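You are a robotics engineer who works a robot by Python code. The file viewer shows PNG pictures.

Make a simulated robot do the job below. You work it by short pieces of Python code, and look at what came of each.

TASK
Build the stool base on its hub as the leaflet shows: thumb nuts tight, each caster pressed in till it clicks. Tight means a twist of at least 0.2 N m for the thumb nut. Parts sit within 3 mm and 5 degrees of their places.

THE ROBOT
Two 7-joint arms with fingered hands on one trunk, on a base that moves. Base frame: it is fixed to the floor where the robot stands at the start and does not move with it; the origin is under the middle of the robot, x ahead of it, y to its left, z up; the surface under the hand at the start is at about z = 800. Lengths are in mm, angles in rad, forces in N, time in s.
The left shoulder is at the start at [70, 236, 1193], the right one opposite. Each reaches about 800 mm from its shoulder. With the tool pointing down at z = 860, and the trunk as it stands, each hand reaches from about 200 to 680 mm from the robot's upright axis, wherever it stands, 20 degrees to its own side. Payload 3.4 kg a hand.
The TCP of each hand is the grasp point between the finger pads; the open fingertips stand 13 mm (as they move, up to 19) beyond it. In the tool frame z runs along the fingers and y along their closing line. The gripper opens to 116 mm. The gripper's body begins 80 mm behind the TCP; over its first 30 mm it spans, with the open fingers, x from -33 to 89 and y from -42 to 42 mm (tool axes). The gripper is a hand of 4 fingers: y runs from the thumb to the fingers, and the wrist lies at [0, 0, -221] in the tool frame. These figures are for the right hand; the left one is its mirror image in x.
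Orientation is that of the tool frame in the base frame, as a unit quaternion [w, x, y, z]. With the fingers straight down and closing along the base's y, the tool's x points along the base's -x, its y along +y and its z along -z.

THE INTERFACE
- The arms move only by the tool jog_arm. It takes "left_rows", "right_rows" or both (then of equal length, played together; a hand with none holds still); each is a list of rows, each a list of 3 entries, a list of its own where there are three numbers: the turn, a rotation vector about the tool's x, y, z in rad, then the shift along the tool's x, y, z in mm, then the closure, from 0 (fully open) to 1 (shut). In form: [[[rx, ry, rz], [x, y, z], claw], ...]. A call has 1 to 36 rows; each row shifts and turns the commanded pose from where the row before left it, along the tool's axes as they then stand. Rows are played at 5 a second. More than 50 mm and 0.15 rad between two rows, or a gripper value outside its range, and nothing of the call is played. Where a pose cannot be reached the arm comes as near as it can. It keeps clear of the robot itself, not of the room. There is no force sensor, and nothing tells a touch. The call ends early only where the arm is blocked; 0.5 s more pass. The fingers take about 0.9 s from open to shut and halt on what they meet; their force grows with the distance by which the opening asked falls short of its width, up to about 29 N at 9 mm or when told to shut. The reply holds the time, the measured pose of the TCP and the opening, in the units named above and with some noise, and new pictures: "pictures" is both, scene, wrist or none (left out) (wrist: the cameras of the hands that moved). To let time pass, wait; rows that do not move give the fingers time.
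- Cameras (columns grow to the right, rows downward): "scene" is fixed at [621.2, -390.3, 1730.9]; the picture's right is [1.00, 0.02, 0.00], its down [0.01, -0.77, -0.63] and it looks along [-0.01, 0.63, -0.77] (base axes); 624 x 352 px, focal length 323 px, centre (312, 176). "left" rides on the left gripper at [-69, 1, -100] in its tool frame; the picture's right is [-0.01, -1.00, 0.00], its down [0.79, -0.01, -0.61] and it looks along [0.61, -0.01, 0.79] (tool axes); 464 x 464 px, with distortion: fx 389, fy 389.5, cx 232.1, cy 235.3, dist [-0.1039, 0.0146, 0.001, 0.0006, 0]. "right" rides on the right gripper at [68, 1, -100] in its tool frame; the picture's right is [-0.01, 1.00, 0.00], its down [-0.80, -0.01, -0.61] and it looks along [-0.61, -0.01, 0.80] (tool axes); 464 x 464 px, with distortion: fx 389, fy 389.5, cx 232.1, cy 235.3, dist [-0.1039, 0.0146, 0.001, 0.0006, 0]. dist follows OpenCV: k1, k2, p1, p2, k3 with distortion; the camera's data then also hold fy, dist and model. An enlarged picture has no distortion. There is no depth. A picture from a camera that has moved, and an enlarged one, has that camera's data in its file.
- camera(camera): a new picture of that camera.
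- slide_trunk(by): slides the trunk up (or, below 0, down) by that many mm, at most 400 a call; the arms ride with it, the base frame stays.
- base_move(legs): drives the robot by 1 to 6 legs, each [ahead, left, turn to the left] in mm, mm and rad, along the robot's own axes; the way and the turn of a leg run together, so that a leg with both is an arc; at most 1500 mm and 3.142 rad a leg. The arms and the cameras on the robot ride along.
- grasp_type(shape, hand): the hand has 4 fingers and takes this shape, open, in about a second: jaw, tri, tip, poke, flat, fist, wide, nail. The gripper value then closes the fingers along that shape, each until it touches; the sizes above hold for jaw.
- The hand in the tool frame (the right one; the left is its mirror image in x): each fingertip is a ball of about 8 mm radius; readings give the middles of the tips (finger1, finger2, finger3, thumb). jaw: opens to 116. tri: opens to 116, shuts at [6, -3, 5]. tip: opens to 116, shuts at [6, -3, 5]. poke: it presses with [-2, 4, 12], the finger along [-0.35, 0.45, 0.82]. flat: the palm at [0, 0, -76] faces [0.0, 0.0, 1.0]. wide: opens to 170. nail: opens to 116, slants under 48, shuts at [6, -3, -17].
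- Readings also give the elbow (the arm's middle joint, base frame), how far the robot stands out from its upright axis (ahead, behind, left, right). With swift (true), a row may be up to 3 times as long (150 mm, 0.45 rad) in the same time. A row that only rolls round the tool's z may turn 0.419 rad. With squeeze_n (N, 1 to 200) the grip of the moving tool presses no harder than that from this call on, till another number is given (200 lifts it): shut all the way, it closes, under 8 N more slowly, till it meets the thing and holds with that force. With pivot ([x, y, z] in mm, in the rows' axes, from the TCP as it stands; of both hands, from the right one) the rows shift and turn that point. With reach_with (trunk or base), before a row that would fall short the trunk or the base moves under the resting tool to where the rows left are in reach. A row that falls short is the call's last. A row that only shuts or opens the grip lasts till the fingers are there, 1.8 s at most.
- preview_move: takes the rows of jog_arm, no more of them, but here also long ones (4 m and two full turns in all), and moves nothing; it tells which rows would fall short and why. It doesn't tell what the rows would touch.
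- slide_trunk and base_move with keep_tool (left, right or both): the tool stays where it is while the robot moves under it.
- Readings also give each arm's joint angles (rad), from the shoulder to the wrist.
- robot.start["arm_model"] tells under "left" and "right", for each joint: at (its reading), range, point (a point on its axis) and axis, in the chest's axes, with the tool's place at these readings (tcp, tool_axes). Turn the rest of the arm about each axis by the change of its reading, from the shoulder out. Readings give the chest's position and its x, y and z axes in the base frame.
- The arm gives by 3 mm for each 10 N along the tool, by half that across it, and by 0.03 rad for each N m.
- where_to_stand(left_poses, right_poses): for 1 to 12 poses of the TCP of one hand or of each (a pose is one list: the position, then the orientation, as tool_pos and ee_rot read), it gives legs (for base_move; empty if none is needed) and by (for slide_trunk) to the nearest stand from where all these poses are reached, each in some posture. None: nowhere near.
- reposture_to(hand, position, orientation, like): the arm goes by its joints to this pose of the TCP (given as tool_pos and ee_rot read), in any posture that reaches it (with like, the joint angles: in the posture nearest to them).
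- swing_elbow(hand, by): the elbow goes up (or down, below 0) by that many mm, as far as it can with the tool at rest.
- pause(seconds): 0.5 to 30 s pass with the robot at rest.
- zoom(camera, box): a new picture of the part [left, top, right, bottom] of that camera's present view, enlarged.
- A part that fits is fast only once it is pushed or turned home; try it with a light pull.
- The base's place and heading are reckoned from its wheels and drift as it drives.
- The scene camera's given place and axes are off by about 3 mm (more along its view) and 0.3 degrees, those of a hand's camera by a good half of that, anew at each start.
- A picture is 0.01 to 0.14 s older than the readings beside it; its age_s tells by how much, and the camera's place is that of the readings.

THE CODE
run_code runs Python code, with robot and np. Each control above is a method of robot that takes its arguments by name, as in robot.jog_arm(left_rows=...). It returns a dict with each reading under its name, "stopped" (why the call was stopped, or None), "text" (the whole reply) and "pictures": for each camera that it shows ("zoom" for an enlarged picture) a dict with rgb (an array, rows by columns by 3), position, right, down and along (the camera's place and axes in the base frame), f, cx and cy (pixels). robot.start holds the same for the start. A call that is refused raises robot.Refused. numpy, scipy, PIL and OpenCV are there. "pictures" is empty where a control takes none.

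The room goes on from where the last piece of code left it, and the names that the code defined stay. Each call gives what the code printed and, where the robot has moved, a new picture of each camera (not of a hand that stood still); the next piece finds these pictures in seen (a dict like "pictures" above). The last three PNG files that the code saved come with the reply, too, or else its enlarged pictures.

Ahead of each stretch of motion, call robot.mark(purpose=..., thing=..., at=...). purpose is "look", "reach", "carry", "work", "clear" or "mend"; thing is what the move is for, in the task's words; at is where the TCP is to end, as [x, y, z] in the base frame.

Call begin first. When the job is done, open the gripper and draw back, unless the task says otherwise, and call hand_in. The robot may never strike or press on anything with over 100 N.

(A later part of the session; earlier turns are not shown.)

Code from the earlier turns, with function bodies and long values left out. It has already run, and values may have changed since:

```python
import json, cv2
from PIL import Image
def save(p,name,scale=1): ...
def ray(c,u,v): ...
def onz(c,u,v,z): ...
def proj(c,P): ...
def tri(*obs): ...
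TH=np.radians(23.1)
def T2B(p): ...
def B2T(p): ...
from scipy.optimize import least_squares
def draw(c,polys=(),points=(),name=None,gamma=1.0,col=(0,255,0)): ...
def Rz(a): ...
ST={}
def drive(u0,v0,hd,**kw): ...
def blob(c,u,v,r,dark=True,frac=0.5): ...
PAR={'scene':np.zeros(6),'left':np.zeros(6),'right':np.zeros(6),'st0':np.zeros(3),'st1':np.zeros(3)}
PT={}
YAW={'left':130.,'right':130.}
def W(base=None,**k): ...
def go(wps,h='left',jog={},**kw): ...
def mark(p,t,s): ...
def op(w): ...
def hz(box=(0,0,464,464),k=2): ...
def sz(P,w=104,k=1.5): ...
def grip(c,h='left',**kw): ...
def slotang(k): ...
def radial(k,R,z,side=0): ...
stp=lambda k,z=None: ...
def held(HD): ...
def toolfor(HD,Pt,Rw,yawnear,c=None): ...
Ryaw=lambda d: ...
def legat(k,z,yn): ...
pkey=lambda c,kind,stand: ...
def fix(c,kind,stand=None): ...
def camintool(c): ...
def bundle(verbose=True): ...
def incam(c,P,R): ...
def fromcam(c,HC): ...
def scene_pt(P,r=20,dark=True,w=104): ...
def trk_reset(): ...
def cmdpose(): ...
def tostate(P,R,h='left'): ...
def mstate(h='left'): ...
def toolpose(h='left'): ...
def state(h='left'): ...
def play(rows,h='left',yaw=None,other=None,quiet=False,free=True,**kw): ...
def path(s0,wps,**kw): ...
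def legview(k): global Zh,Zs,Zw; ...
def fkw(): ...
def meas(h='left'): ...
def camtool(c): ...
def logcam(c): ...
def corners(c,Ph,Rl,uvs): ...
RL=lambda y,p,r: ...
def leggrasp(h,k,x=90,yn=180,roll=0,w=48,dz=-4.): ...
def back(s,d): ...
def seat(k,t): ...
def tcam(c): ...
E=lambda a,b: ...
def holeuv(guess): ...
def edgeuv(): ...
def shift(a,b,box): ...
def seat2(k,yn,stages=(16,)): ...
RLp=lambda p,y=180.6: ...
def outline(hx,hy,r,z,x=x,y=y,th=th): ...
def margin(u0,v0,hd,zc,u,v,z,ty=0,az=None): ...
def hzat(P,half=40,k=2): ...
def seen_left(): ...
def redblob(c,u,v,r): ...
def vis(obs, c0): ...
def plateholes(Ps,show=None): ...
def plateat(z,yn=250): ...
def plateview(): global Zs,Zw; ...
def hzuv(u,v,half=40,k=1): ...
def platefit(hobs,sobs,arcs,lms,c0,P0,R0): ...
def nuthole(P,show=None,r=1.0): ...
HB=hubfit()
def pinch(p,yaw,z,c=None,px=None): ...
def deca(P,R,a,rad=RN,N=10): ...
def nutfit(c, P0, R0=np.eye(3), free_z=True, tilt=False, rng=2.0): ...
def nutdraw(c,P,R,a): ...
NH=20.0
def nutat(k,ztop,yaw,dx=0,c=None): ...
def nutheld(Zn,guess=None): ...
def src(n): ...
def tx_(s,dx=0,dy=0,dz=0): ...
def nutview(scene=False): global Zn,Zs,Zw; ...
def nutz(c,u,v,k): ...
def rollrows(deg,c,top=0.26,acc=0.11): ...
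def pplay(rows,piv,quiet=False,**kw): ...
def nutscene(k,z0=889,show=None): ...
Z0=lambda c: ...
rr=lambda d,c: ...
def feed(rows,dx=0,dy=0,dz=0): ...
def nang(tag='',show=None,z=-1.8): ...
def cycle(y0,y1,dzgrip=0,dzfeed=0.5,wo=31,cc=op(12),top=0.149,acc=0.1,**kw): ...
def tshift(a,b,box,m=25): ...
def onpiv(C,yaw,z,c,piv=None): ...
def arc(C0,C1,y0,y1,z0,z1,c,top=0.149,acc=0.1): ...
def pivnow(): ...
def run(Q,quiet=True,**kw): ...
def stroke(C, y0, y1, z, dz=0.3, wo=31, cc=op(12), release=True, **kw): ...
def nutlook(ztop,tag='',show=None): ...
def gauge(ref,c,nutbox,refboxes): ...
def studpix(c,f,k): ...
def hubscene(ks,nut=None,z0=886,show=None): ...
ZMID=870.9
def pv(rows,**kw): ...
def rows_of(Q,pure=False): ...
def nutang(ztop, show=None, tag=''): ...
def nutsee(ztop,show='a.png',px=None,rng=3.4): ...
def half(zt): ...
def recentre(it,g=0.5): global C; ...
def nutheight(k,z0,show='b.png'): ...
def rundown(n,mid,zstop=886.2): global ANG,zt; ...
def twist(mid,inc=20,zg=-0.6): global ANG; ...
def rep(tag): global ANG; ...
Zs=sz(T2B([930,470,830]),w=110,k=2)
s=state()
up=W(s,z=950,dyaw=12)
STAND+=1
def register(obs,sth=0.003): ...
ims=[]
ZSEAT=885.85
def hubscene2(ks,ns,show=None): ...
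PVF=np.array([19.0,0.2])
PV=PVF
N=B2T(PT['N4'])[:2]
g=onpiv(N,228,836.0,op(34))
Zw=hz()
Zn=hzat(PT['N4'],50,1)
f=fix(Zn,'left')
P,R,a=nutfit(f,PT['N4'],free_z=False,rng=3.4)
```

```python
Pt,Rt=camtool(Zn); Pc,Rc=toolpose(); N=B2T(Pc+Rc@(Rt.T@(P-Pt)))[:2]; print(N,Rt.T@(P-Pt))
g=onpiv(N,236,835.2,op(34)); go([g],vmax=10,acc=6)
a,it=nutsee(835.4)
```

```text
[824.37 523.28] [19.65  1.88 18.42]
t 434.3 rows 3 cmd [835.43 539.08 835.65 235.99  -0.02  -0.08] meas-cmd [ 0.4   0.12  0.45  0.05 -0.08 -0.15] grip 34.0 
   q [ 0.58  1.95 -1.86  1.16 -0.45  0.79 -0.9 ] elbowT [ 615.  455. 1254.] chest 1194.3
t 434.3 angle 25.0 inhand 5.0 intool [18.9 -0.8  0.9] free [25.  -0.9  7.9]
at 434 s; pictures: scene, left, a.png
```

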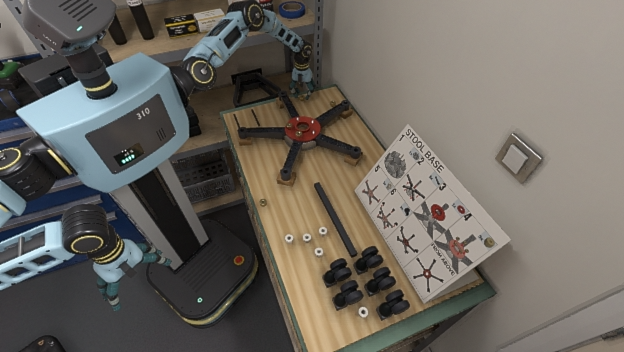

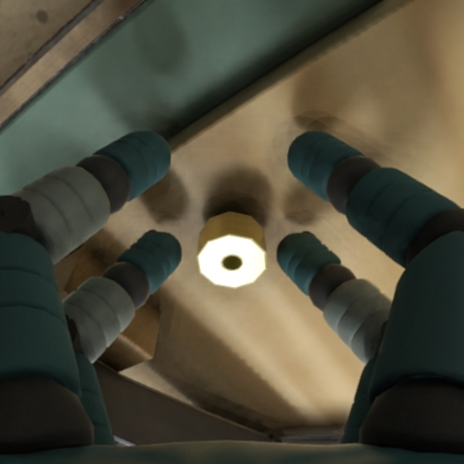

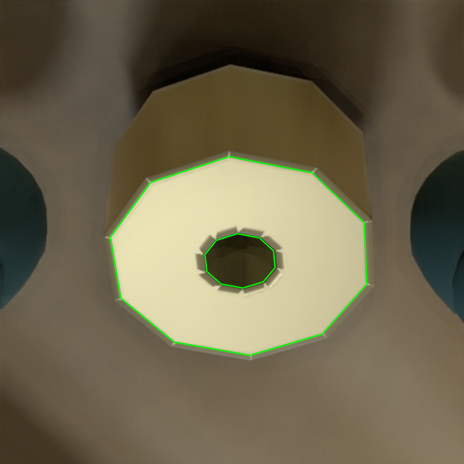

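```python
play([[[0,0,0],[0,-0.6,0.8],op(30)]]+[Z0(op(12))]*2,squeeze_n=200); print(ST['left_fingertips'])
K=5; Y0=(slotang(K)+180)%360+46; print(Y0)
HD=(np.array([19.0,0.2,-0.3]),np.diag([1.,-1,-1]))
s1=nutat(K,HB[2]+NH+4.5,Y0); mark('carry','thumb nut',W(s1,dz=-12))
go([W(dz=14)],vmax=9,acc=5); print(ST['left_fingertips']); a,it=nutsee(state()[2]+0.3)
```

```text
t 440.4 rows 3 cmd [835.49 538.75 835.2  235.98  -0.03  -0.15] meas-cmd [-1.24 -0.18  0.8  -0.09  0.   -0.18] grip 19.4 
   q [ 0.58  1.95 -1.86  1.17 -0.45  0.78 -0.9 ] elbowT [ 613.  455. 1258.] chest 1194.3
[[-19.7, 3.0, -2.1], [19.2, 15.8, 2.4], [19.1, -17.4, 3.3], [-19.6, -6.7, 0.4]]
315.24871500533465
t 441.8 rows 3 cmd [835.45 538.75 849.36 235.96  -0.06  -0.15] meas-cmd [-0.1   0.11  0.54 -0.08 -0.11  0.  ] grip 19.4 
   q [ 0.56  1.99 -1.82  1.19 -0.47  0.8  -0.89] elbowT [ 611.  454. 1262.] chest 1194.2
[[-19.7, 3.0, -2.1], [19.2, 15.8, 2.4], [19.1, -17.4, 3.3], [-19.6, -6.7, 0.4]]
t 441.8 angle 30.9 inhand 11.0 intool [20.3 -0.2  0.1] free [25.2 -0.2  5.5]
at 442 s; pictures: scene, left, a.png
```

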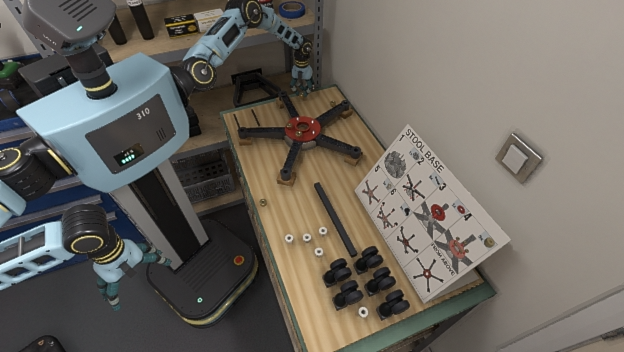

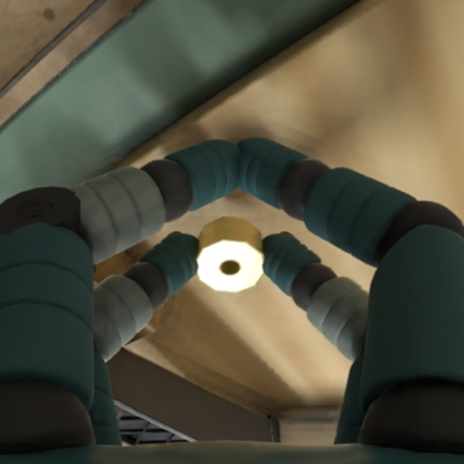

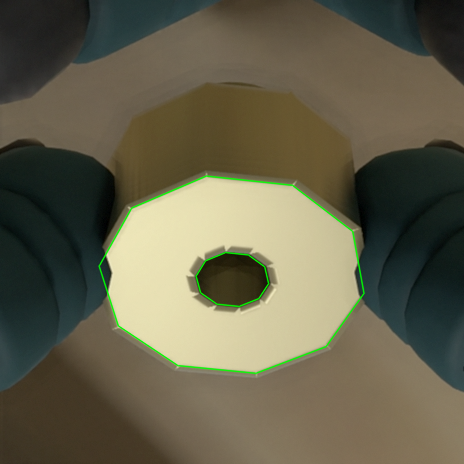

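```python
HD=(np.array([19.7,-0.2,-0.6]),np.diag([1.,-1,-1]))
s1=nutat(K,HB[2]+NH+5,Y0); s=state()
go([W(s,z=912,dyaw=8,du=-6,dv=-10),W(s1,z=916,dyaw=-6),s1],vmax=30,blend=25,acc=9)
def nutview(scene=True):
    global Zw,Zn,Zs
    pts=[stp(k,ZSEAT if k in DONE else None) for k in range(1,6)]
    Zw=hz(); draw(fix(Zw,'left'),points=pts,name='a.png',gamma=0.8)
    Zn=hzuv(230,145 if PV[0]<0 else 240,70,2); draw(fix(Zn,'left'),points=[stp(K),stp(K,864.7)],name='b.png',gamma=0.8)
    if scene: Zs=sz(stp(K,885),k=2,w=60); save(Zs,'c.png')
DONE=[3,4]; nutview()
```

```text
t 447.4 rows 13 cmd [728.23 361.29 901.4  315.28  -0.02   0.02] meas-cmd [-1.09 -0.57 -0.3   0.21 -0.09 -0.  ] grip 19.4 
   q [-0.15  2.51 -1.24  2.12 -0.11  0.38  0.63] elbowT [ 592.  334. 1397.] chest 1194.0
at 449 s; pictures: scene, left, a.png, b.png, c.png
```

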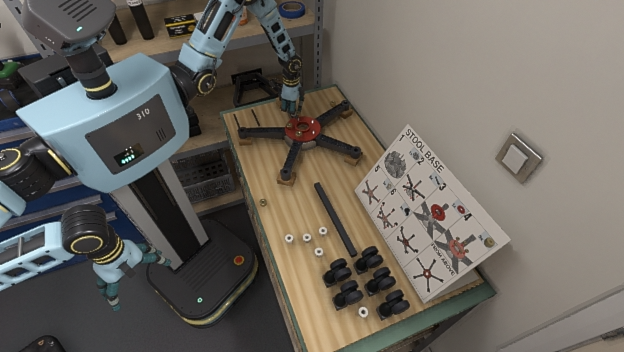

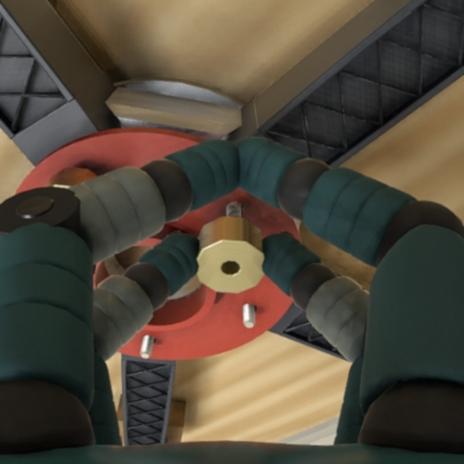

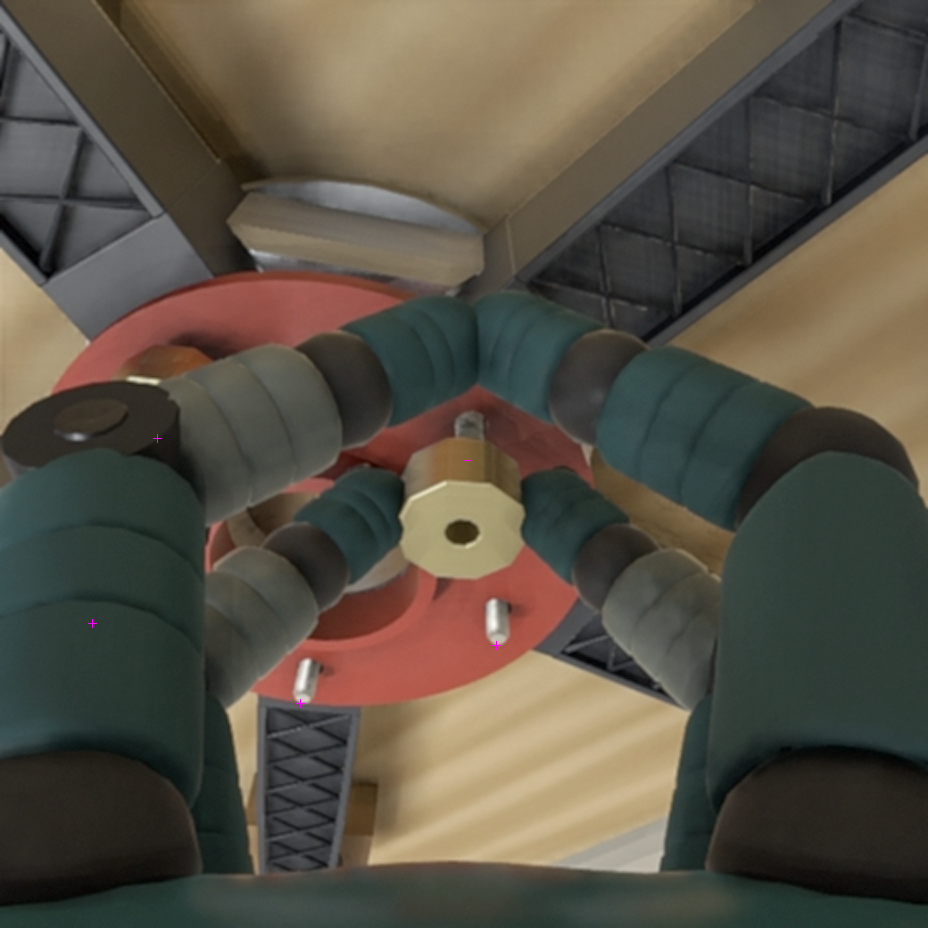

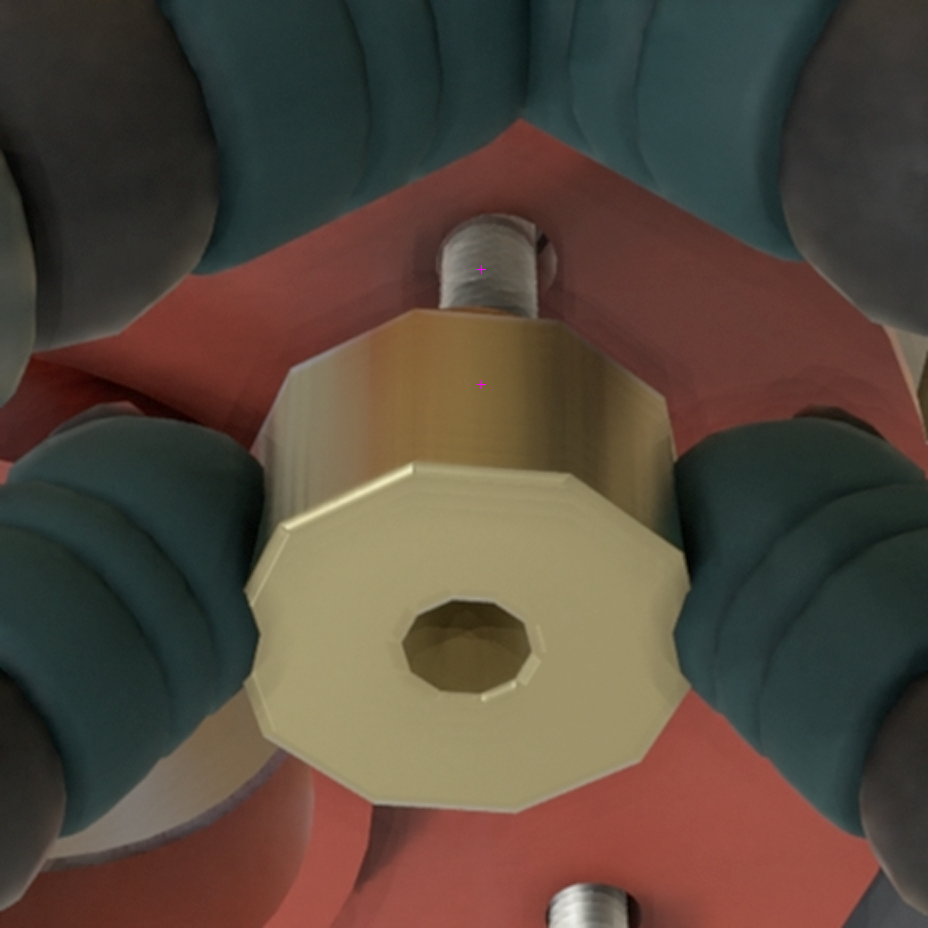

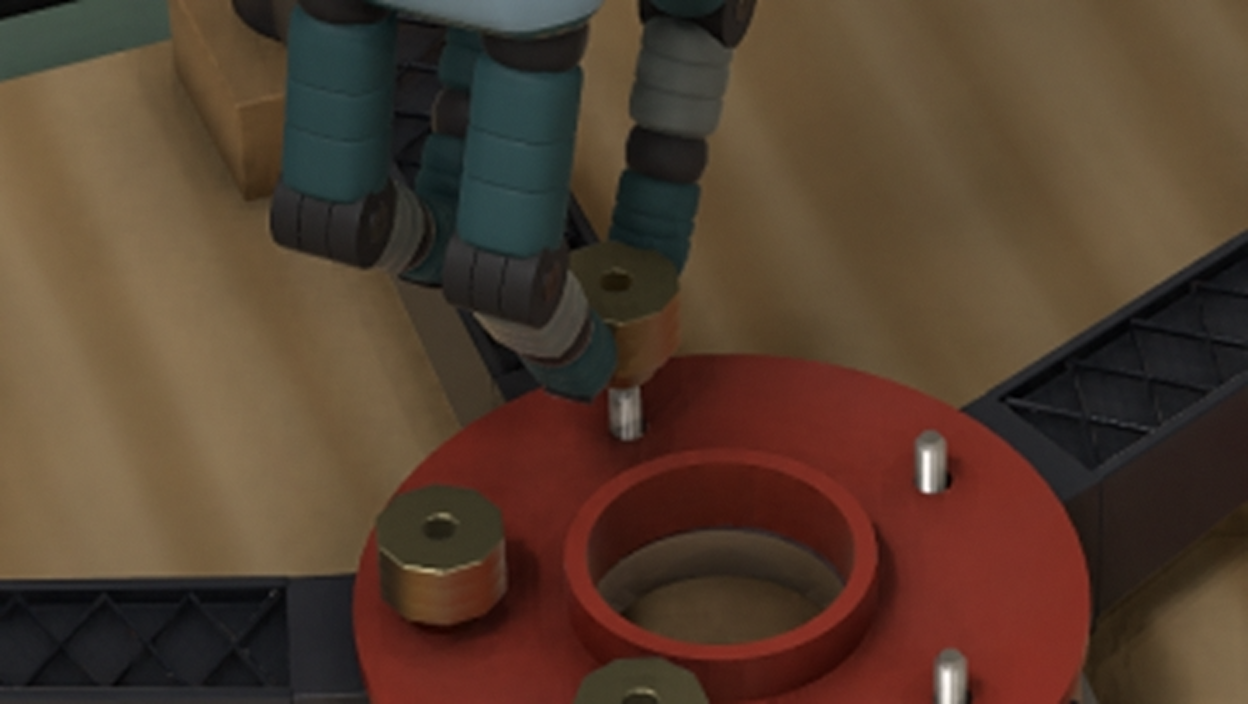

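```python
print(vis([(Zw,stp(1),497,639),(Zw,stp(2),303,698),(Zn,stp(5,864.7),489,256)],Zw))
f=fix(Zn,'left'); Pt,Rt=camtool(Zn)
Q=tri((f,467,646),(fix(Zs,'scene'),615,282)); print('triangulated',B2T(Q[0]-stp(K)),Q[1],Rt.T@(Q[0]-Pt))
P,R,a=nutfit(f,Q[0],free_z=False,tilt=True,rng=1.0); print(B2T(P-stp(K)),B2T(R[:,2]).round(3),a)
Image.fromarray(nutdraw(f,P,R,a)).save('a.png')
im=draw(f,polys=[deca(Q[0]-np.array([0,0,13.]),np.eye(3),np.radians(a)+TH),deca(Q[0],np.eye(3),np.radians(a)+TH)],gamma=0.8,name='b.png')
```

```text
vis corr [-0.37  1.08 -0.89] [-0.91 -0.49  0.44] resid [0.5 0.5 5.2]
[726.92 360.7  901.94 315.53  -0.09   0.06   0.9 ]
triangulated [-1.23  0.51 24.9 ] 0.2516397860349563 [19.45 -0.49 -1.23]
[-1.46  0.47 24.9 ] [ 0.03 -0.    1.  ] 4.207126211671972
at 449 s; pictures: a.png, b.png
```

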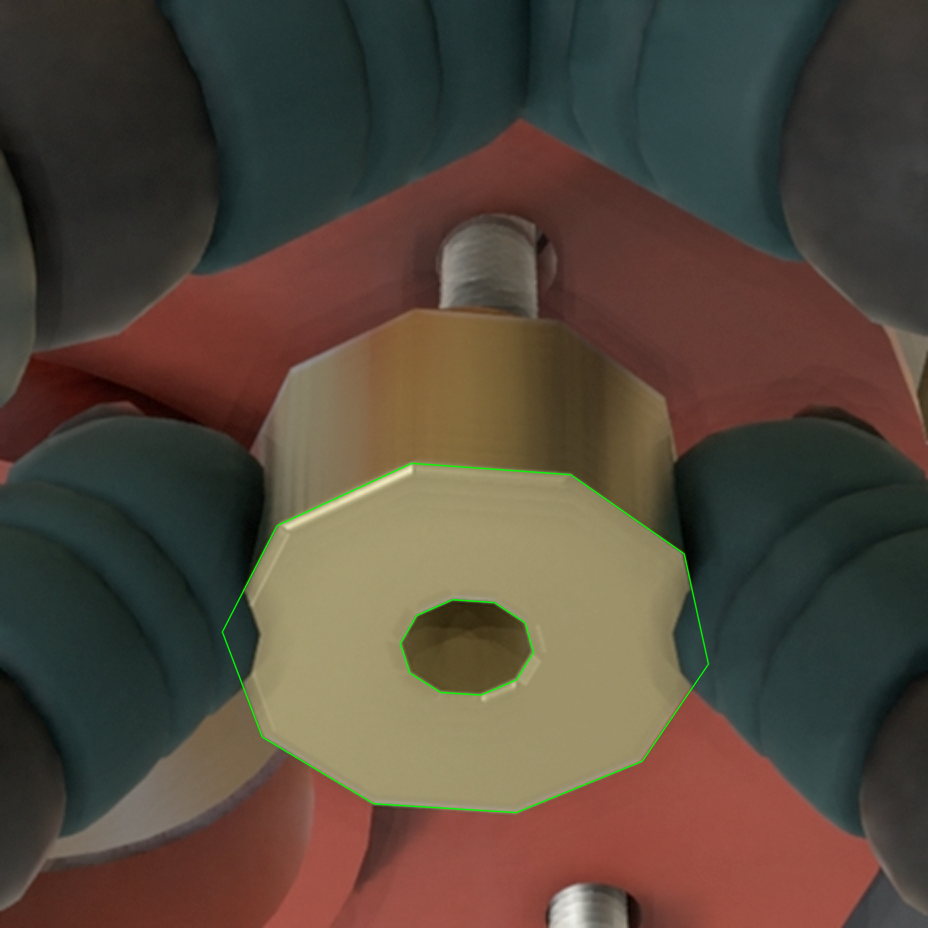

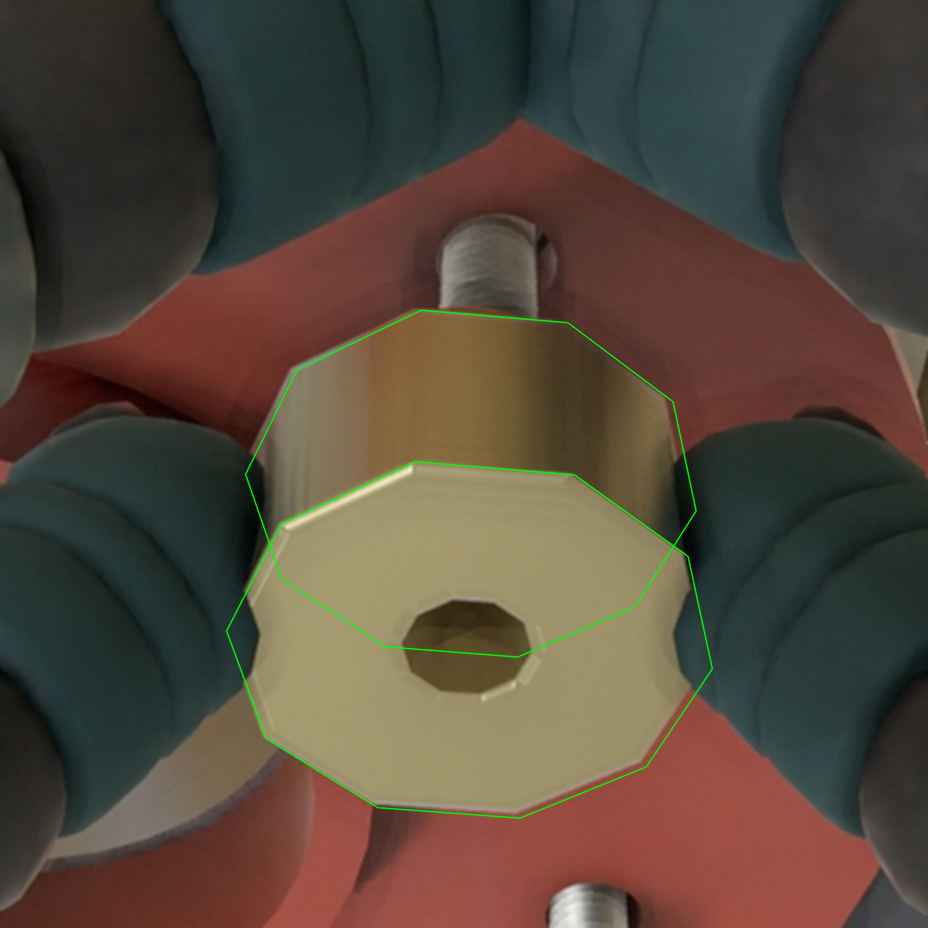

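```python
go([W(du=1.4,dv=-0.5,dz=-1.5),W(du=1.4,dv=-0.5,dz=-9)],vmax=3,blend=1,acc=3,jog=dict(free=False))
nutview(); print(ST['left_fingertips']); print(nutheight(K,893.5,None))
```

```text
t 452.7 rows 4 cmd [729.58 360.8  892.4  315.28  -0.02   0.02] meas-cmd [-0.35  0.23 -0.7   0.21 -0.09 -0.  ] grip 18.7 
   q [-0.17  2.48 -1.24  2.1  -0.11  0.36  0.63] elbowT [ 596.  333. 1386.] chest 1193.9
[[-19.0, 2.5, -3.1], [19.2, 15.8, 2.4], [19.1, -17.4, 3.3], [-19.1, -5.9, -0.7]]
[892.94   0.08]
at 456 s; pictures: scene, left, a.png, b.png, c.png
```

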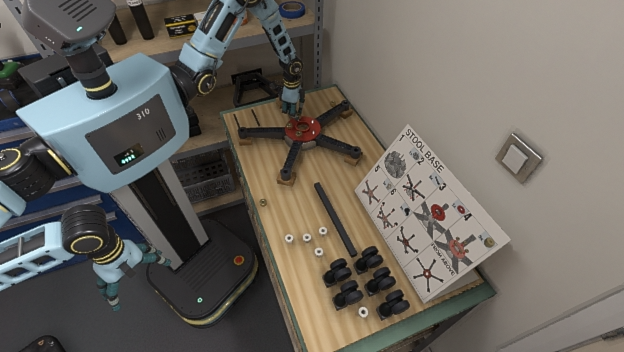

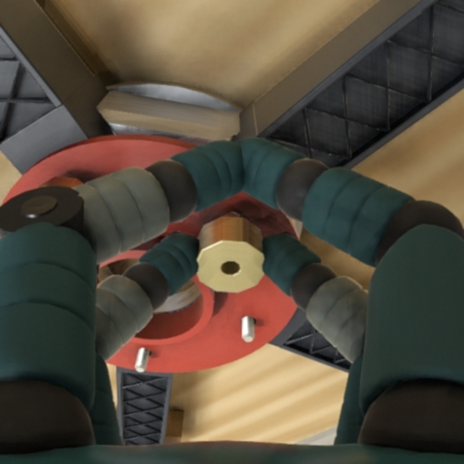

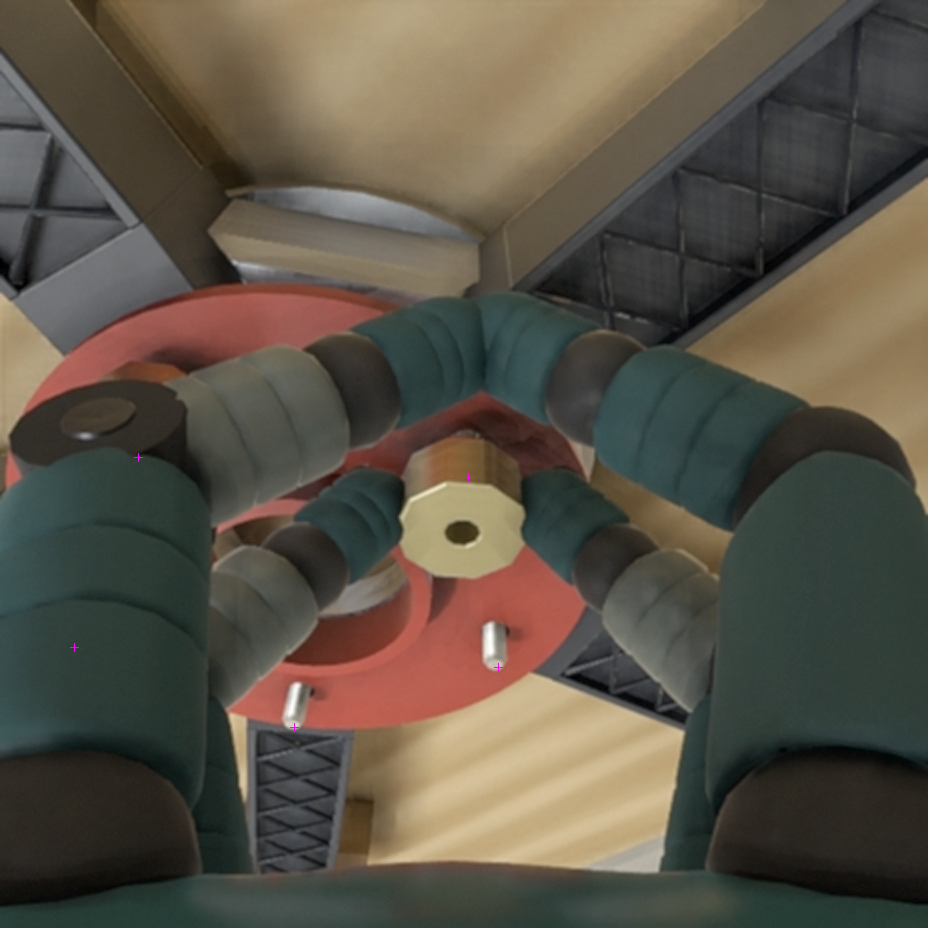

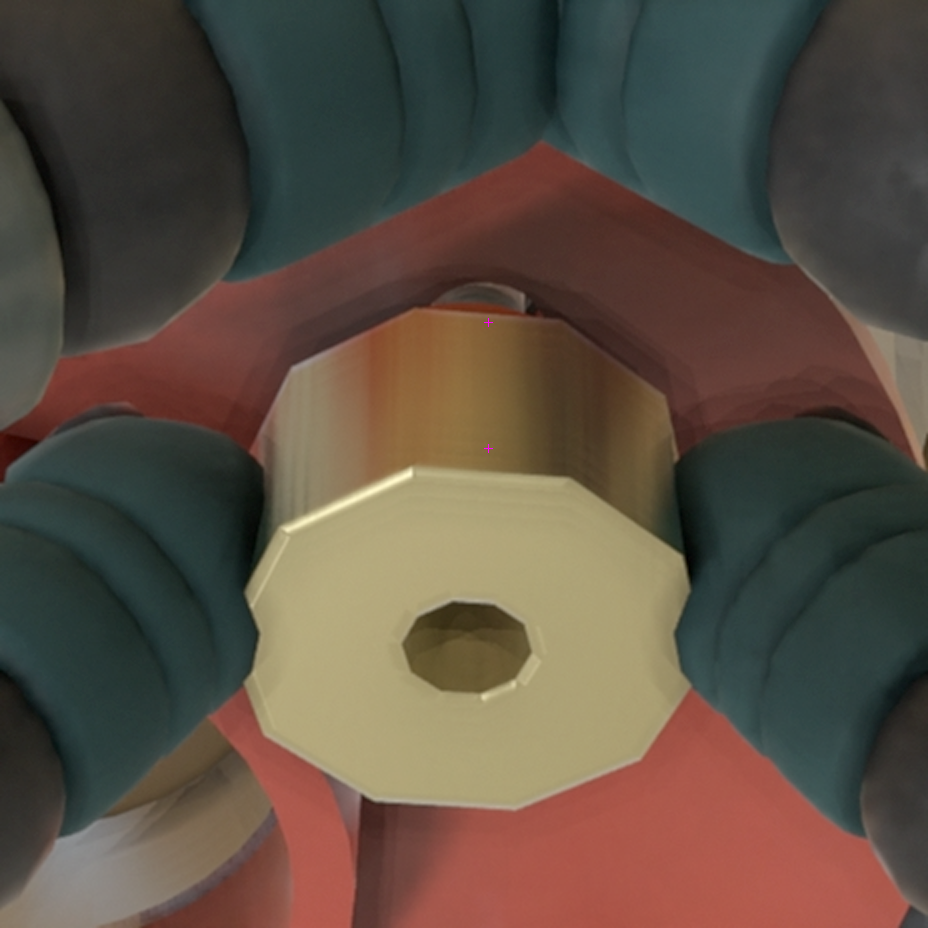

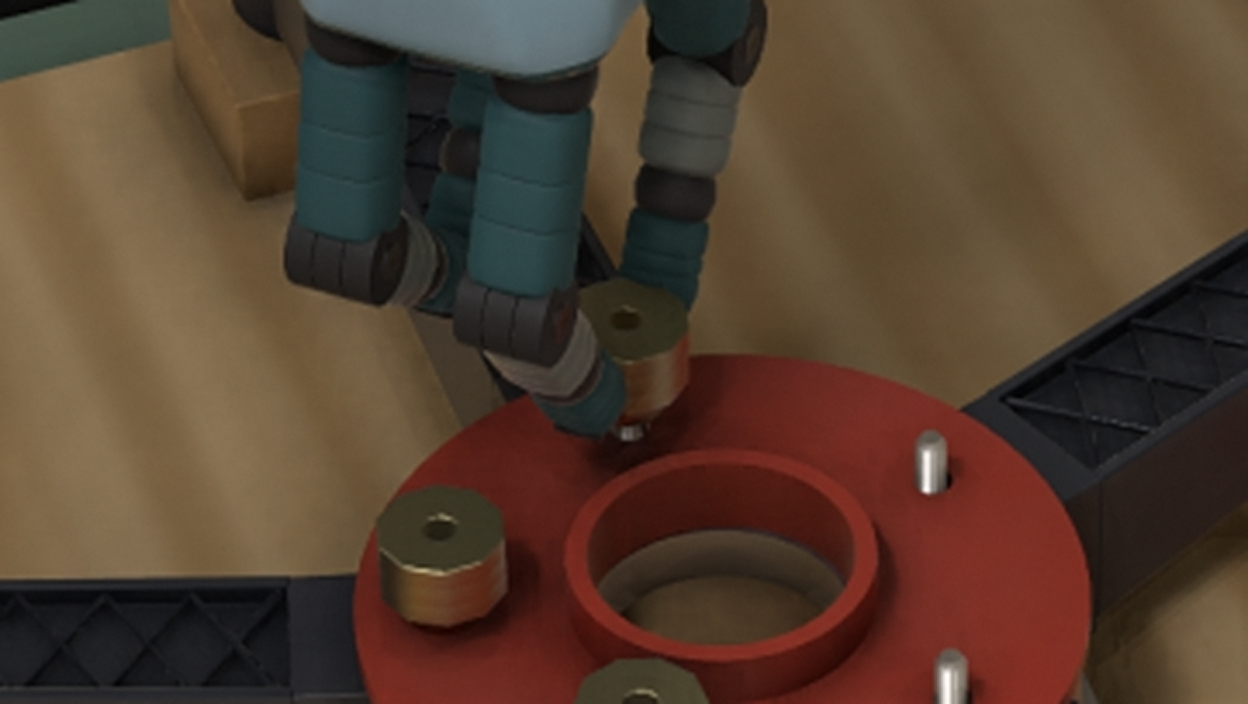

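```python
PV=np.array([19.3,-0.3]); C=pivnow(); print(C,radial(5,HB[4],0))
s=state(); sl=(slotang(K)+180)%360
mark('work','thumb nut',onpiv(C,sl-55,886,0))
Q=[onpiv(C,s[3],s[2]-1.6,s[6]),onpiv(C,s[3],s[2]-3.0,s[6])]+arc(C,C,s[3],sl-54,s[2]-3.0,s[2]-4.0,s[6])
run(Q,squeeze_n=8,quiet=False); print(ST['left_fingertips']); print('held',nutheight(K,889.7))
grip(op(31),quiet=True); PVF=np.array([19.0,-0.1]); PV=PVF; C=pivnow()
z=nutheight(K,889.7); zt=z[0]; print(z); ANG,it=nutsee(zt); recentre(it,0.7); print(C)
```

```text
[743.5  347.43] [742.53 347.68   0.  ]
t 459.8 rows 15 cmd [759.07 358.81 888.39 215.24   0.02  -0.02] meas-cmd [-0.13 -0.77  0.51  0.18  0.03  0.18] grip 20.7 
   q [ 0.17  2.32 -1.29  1.98 -0.79  0.54 -0.56] elbowT [ 589.  405. 1358.] chest 1194.0
[[-19.0, 7.7, 1.0], [18.3, 17.9, 4.1], [19.1, -17.4, 3.3], [-18.7, -11.6, 1.5]]
held [889.85   0.07]
[889.85   0.04]
t 461.9 angle 15.1 inhand 15.7 intool [20.1  0.8 -0.5] free [24.5  0.8  4.3]
[742.62 347.84]
at 462 s; pictures: scene, left, b.png, a.png
```

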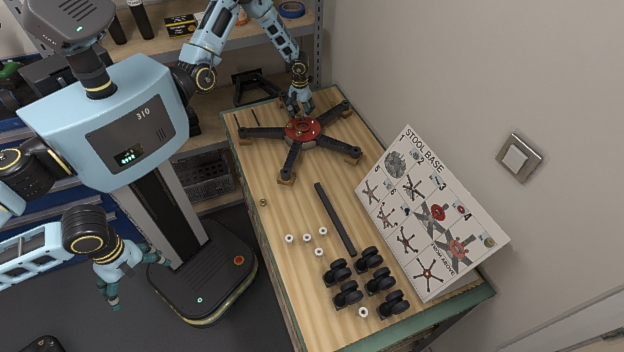

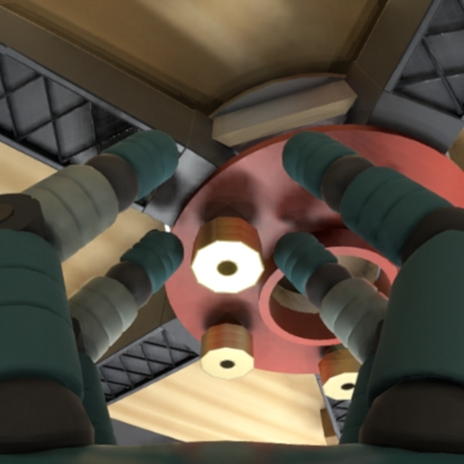

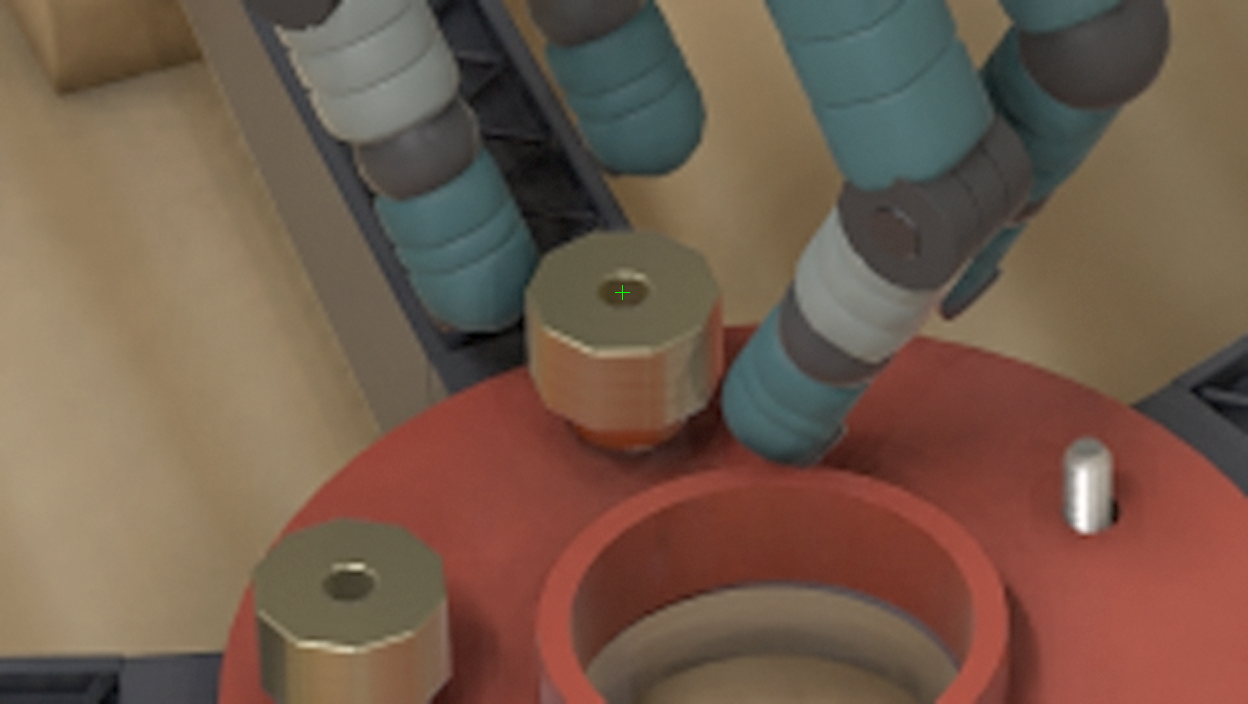

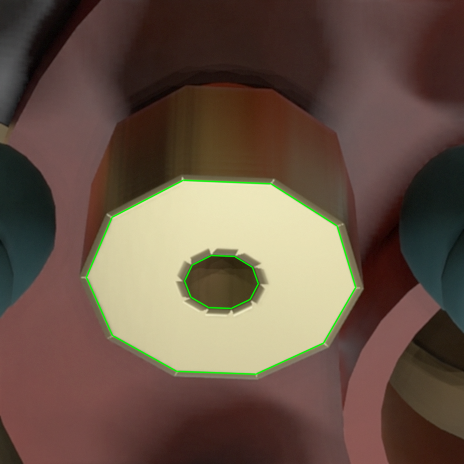

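```python
def rundown(n,mid,zstop=886.15,g=0.35):
    global zt,ANG
    for i in range(n):
        if zt<=zstop: print('near the seat'); break
        h=half(zt); stroke(C,mid+h,mid-h,zt+1.0,dz=0.4,squeeze_n=8)
        z=nutheight(K,zt); a0=ANG; ANG,it=nutsee(z[0]); recentre(it,g); lag=(ANG-a0+2*h+12)%36-12; print('    z',z,'C',C.round(1),'lag %.1f'%lag)
        if z[1]>1.0 or not -0.35<zt-z[0]<0.8: print('odd'); break
        d=zt-z[0]; zt=z[0]
        if d<0.1 and zt<886.6: print('seated?'); break
rundown(7,sl)
```

```text
t 470.3 angle 13.3 inhand 17.9 intool [18.9  0.4 -0.6] free [24.5  0.4  5.7]
    z [889.57   0.13] C [742.6 348. ] lag 6.1
t 482.8 angle 10.5 inhand 15.3 intool [16.1 -1.2 -0.1] free [22.8 -1.3  7.7]
    z [889.41   0.15] C [743.5 348.1] lag 5.2
t 491.1 angle 8.9 inhand 13.5 intool [19.2 -0.8  0.9] free [24.5 -0.9  6.9]
    z [888.96   0.11] C [743.6 347.9] lag 6.4
t 503.8 angle 7.3 inhand 12.2 intool [18.8  0.1  1.2] free [24.4  0.1  7.6]
    z [888.66   0.1 ] C [743.6 347.9] lag 6.5
t 516.5 angle 8.7 inhand 13.2 intool [18.3 -0.5  0.1] free [24.4 -0.5  7.1]
    z [888.5    0.13] C [743.9 348. ] lag 9.3
t 528.9 angle 7.6 inhand 12.4 intool [20.2  0.1  1.9] free [25.4  0.1  7.8]
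    z [888.1    0.09] C [743.5 347.8] lag 7.0
t 541.4 angle 7.4 inhand 12.1 intool [19.3 -0.8  1.8] free [24.4 -0.8  7.6]
    z [887.8    0.07] C [743.5 347.6] lag 7.8
at 541 s; pictures: scene, left, b.png, a.png
```

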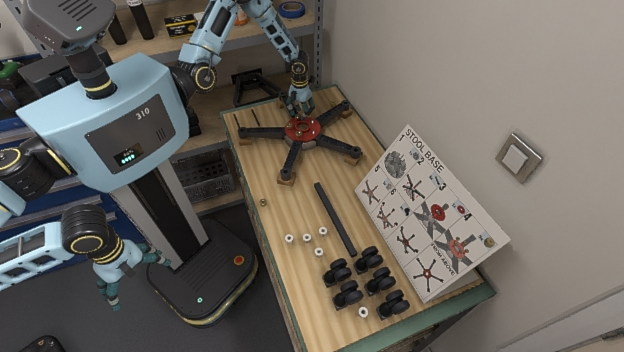

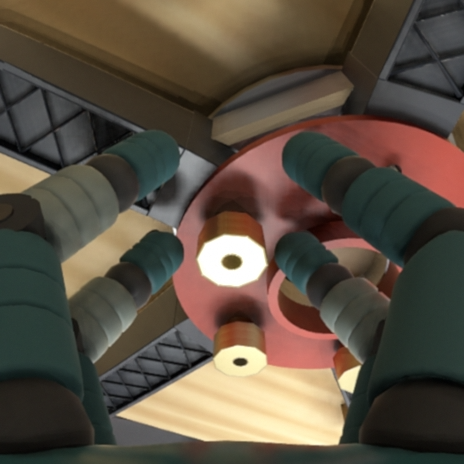

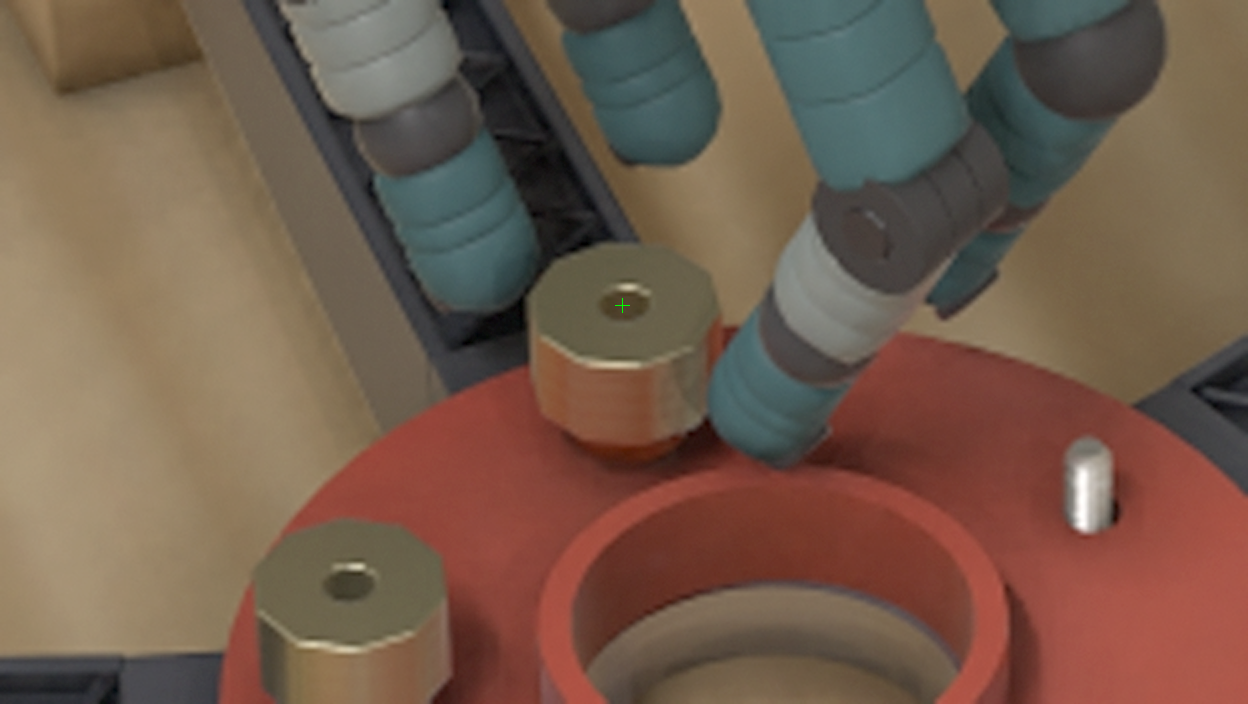

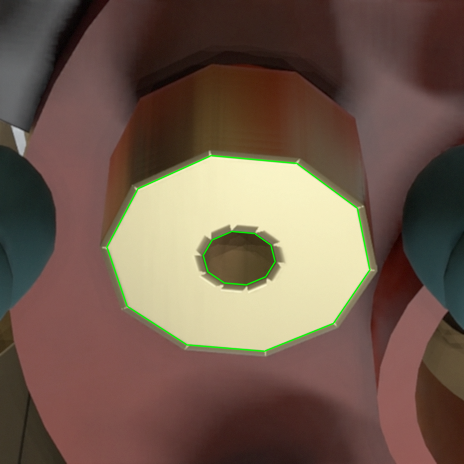

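```python
def rundown(n,mid,zstop=886.15,g=0.35):
    global zt,ANG
    for i in range(n):
        if zt<=zstop: print('near the seat'); break
        h=half(zt); stroke(C,mid+h,mid-h,zt+1.0,dz=0.4,squeeze_n=8)
        z=nutheight(K,zt,None); print(ST['t'],'z',z)
        if z[1]>1.0 or not -0.35<zt-z[0]<0.8: print('odd'); break
        d=zt-z[0]; zt=z[0]
        if d<0.1 and zt<886.6: print('seated?'); break
    nutheight(K,zt); ANG,it=nutsee(zt); recentre(it,g)
rundown(8,sl)
```

```text
549.7 z [887.63   0.12]
558.0 z [887.12   0.15]
570.1 z [886.95   0.09]
582.0 z [886.83   0.12]
590.5 z [886.43   0.08]
602.2 z [886.1    0.12]
near the seat
t 602.2 angle 16.1 inhand 13.0 intool [19.9 -1.3  1.6] free [22.  -1.3  4. ]
at 602 s; pictures: scene, left, b.png, a.png
```

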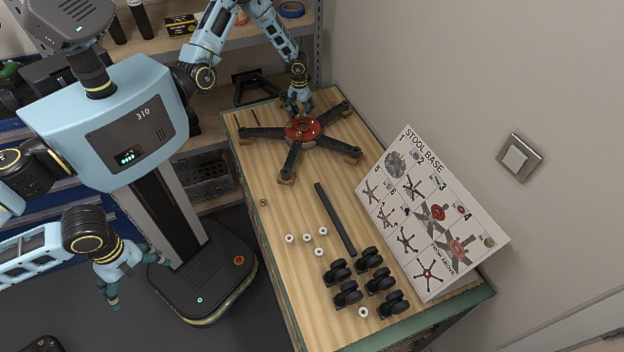

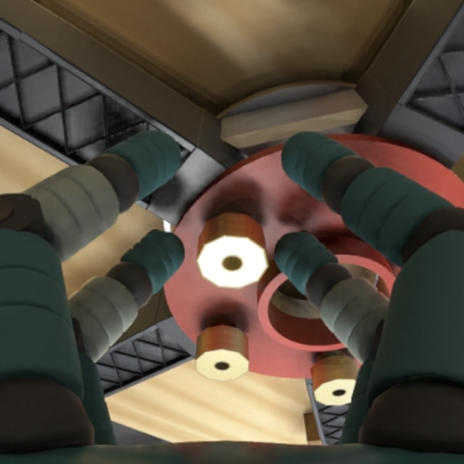

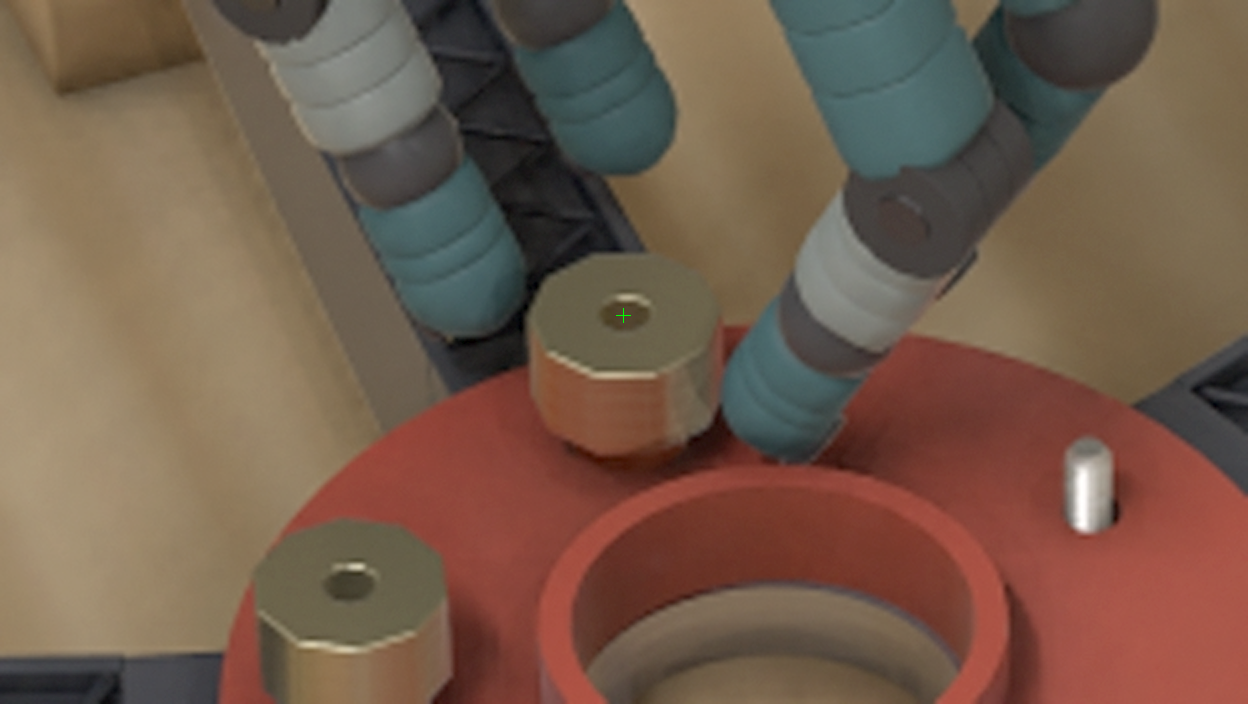

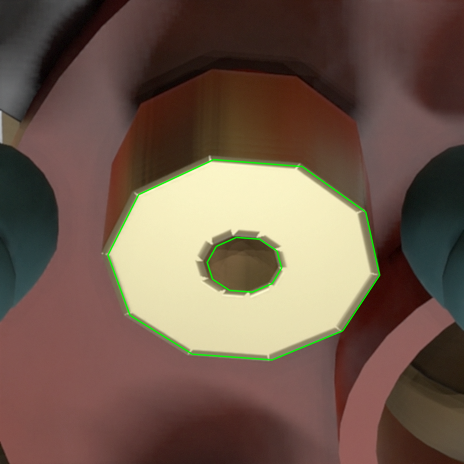

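```python
def twist(mid,inc=24,zg=-0.3,ph=-13):
    global ANG
    y0=(ANG-ph)+36*np.floor((mid+50-(ANG-ph))/36); s=state(); g=onpiv(C,y0,zt+zg,1.0)
    run(arc(pivnow(),C,s[3],y0,s[2],zt+zg,op(31))+[g,g,g],squeeze_n=200)
    tot=0; slip=0; done=False
    while state()[3]-12>mid-50:
        s=state(); i_=min(inc,s[3]-(mid-50)); run(arc(C,C,s[3],s[3]-i_,s[2],s[2],1.0)); a0=ANG
        ANG,it=nutsee(zt,rng=4.0); d=(a0-ANG+7)%36-7; tot+=d; slip+=i_-d; print('   turned %.1f of %.0f'%(d,i_),(mstate()-state())[:4].round(2),ST['left_fingertips'])
        if slip>21 or np.abs(it[:2]-PV).max()>4: done=True; break
    yh=mstate()[3]; grip(op(32),quiet=True); a0=ANG; ANG,it=nutsee(zt); recentre(it,0.35)
    print('   released, turned %.1f'%((a0-ANG+18)%36-18),'total %.1f slip %.1f'%(tot,slip),'spring %.2f'%(yh-mstate()[3]),'z',nutheight(K,zt))
    return done
twist(sl)
```

```text
t 612.0 angle 28.4 inhand -12.7 intool [19.6  0.   0.2] free [19.2  0.  -0.3]
   turned 23.8 of 24 [-0.95  0.81  0.12 -0.13] [[-19.3, 6.3, 3.7], [19.1, 15.1, 4.3], [19.0, -16.8, 4.0], [-18.9, -3.1, 3.2]]
t 613.2 angle 6.0 inhand -11.2 intool [19.2 -0.  -0.4] free [19.  -0.  -0.7]
   turned 22.3 of 24 [-0.75  1.23 -0.89  0.09] [[-19.3, 6.3, 3.7], [19.1, 15.1, 4.3], [19.0, -16.8, 4.0], [-18.9, -3.1, 3.2]]
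t 614.3 angle 21.7 inhand -8.0 intool [18.5 -0.1 -1. ] free [19.  -0.1 -0.4]
   turned 20.4 of 24 [-1.5   0.77 -0.89  0.53] [[-19.3, 6.3, 3.7], [19.1, 15.1, 4.3], [19.0, -16.8, 4.0], [-18.9, -3.1, 3.2]]
t 617.6 angle 9.1 inhand 3.9 intool [22.4 -0.1 -0.2] free [22.7 -0.1  0. ]
   turned 12.5 of 24 [2.43 2.97 0.21 0.1 ] [[-19.3, 6.3, 3.7], [19.1, 15.1, 4.3], [19.0, -16.8, 4.0], [-18.9, -3.1, 3.2]]
t 618.7 angle 10.1 inhand 5.0 intool [17.7  0.3 -0.2] free [21.2  0.4  3.8]
   released, turned -1.0 total 79.0 slip 17.0 spring 0.10 z [885.99   0.09]
at 619 s; pictures: scene, a.png, b.png
```

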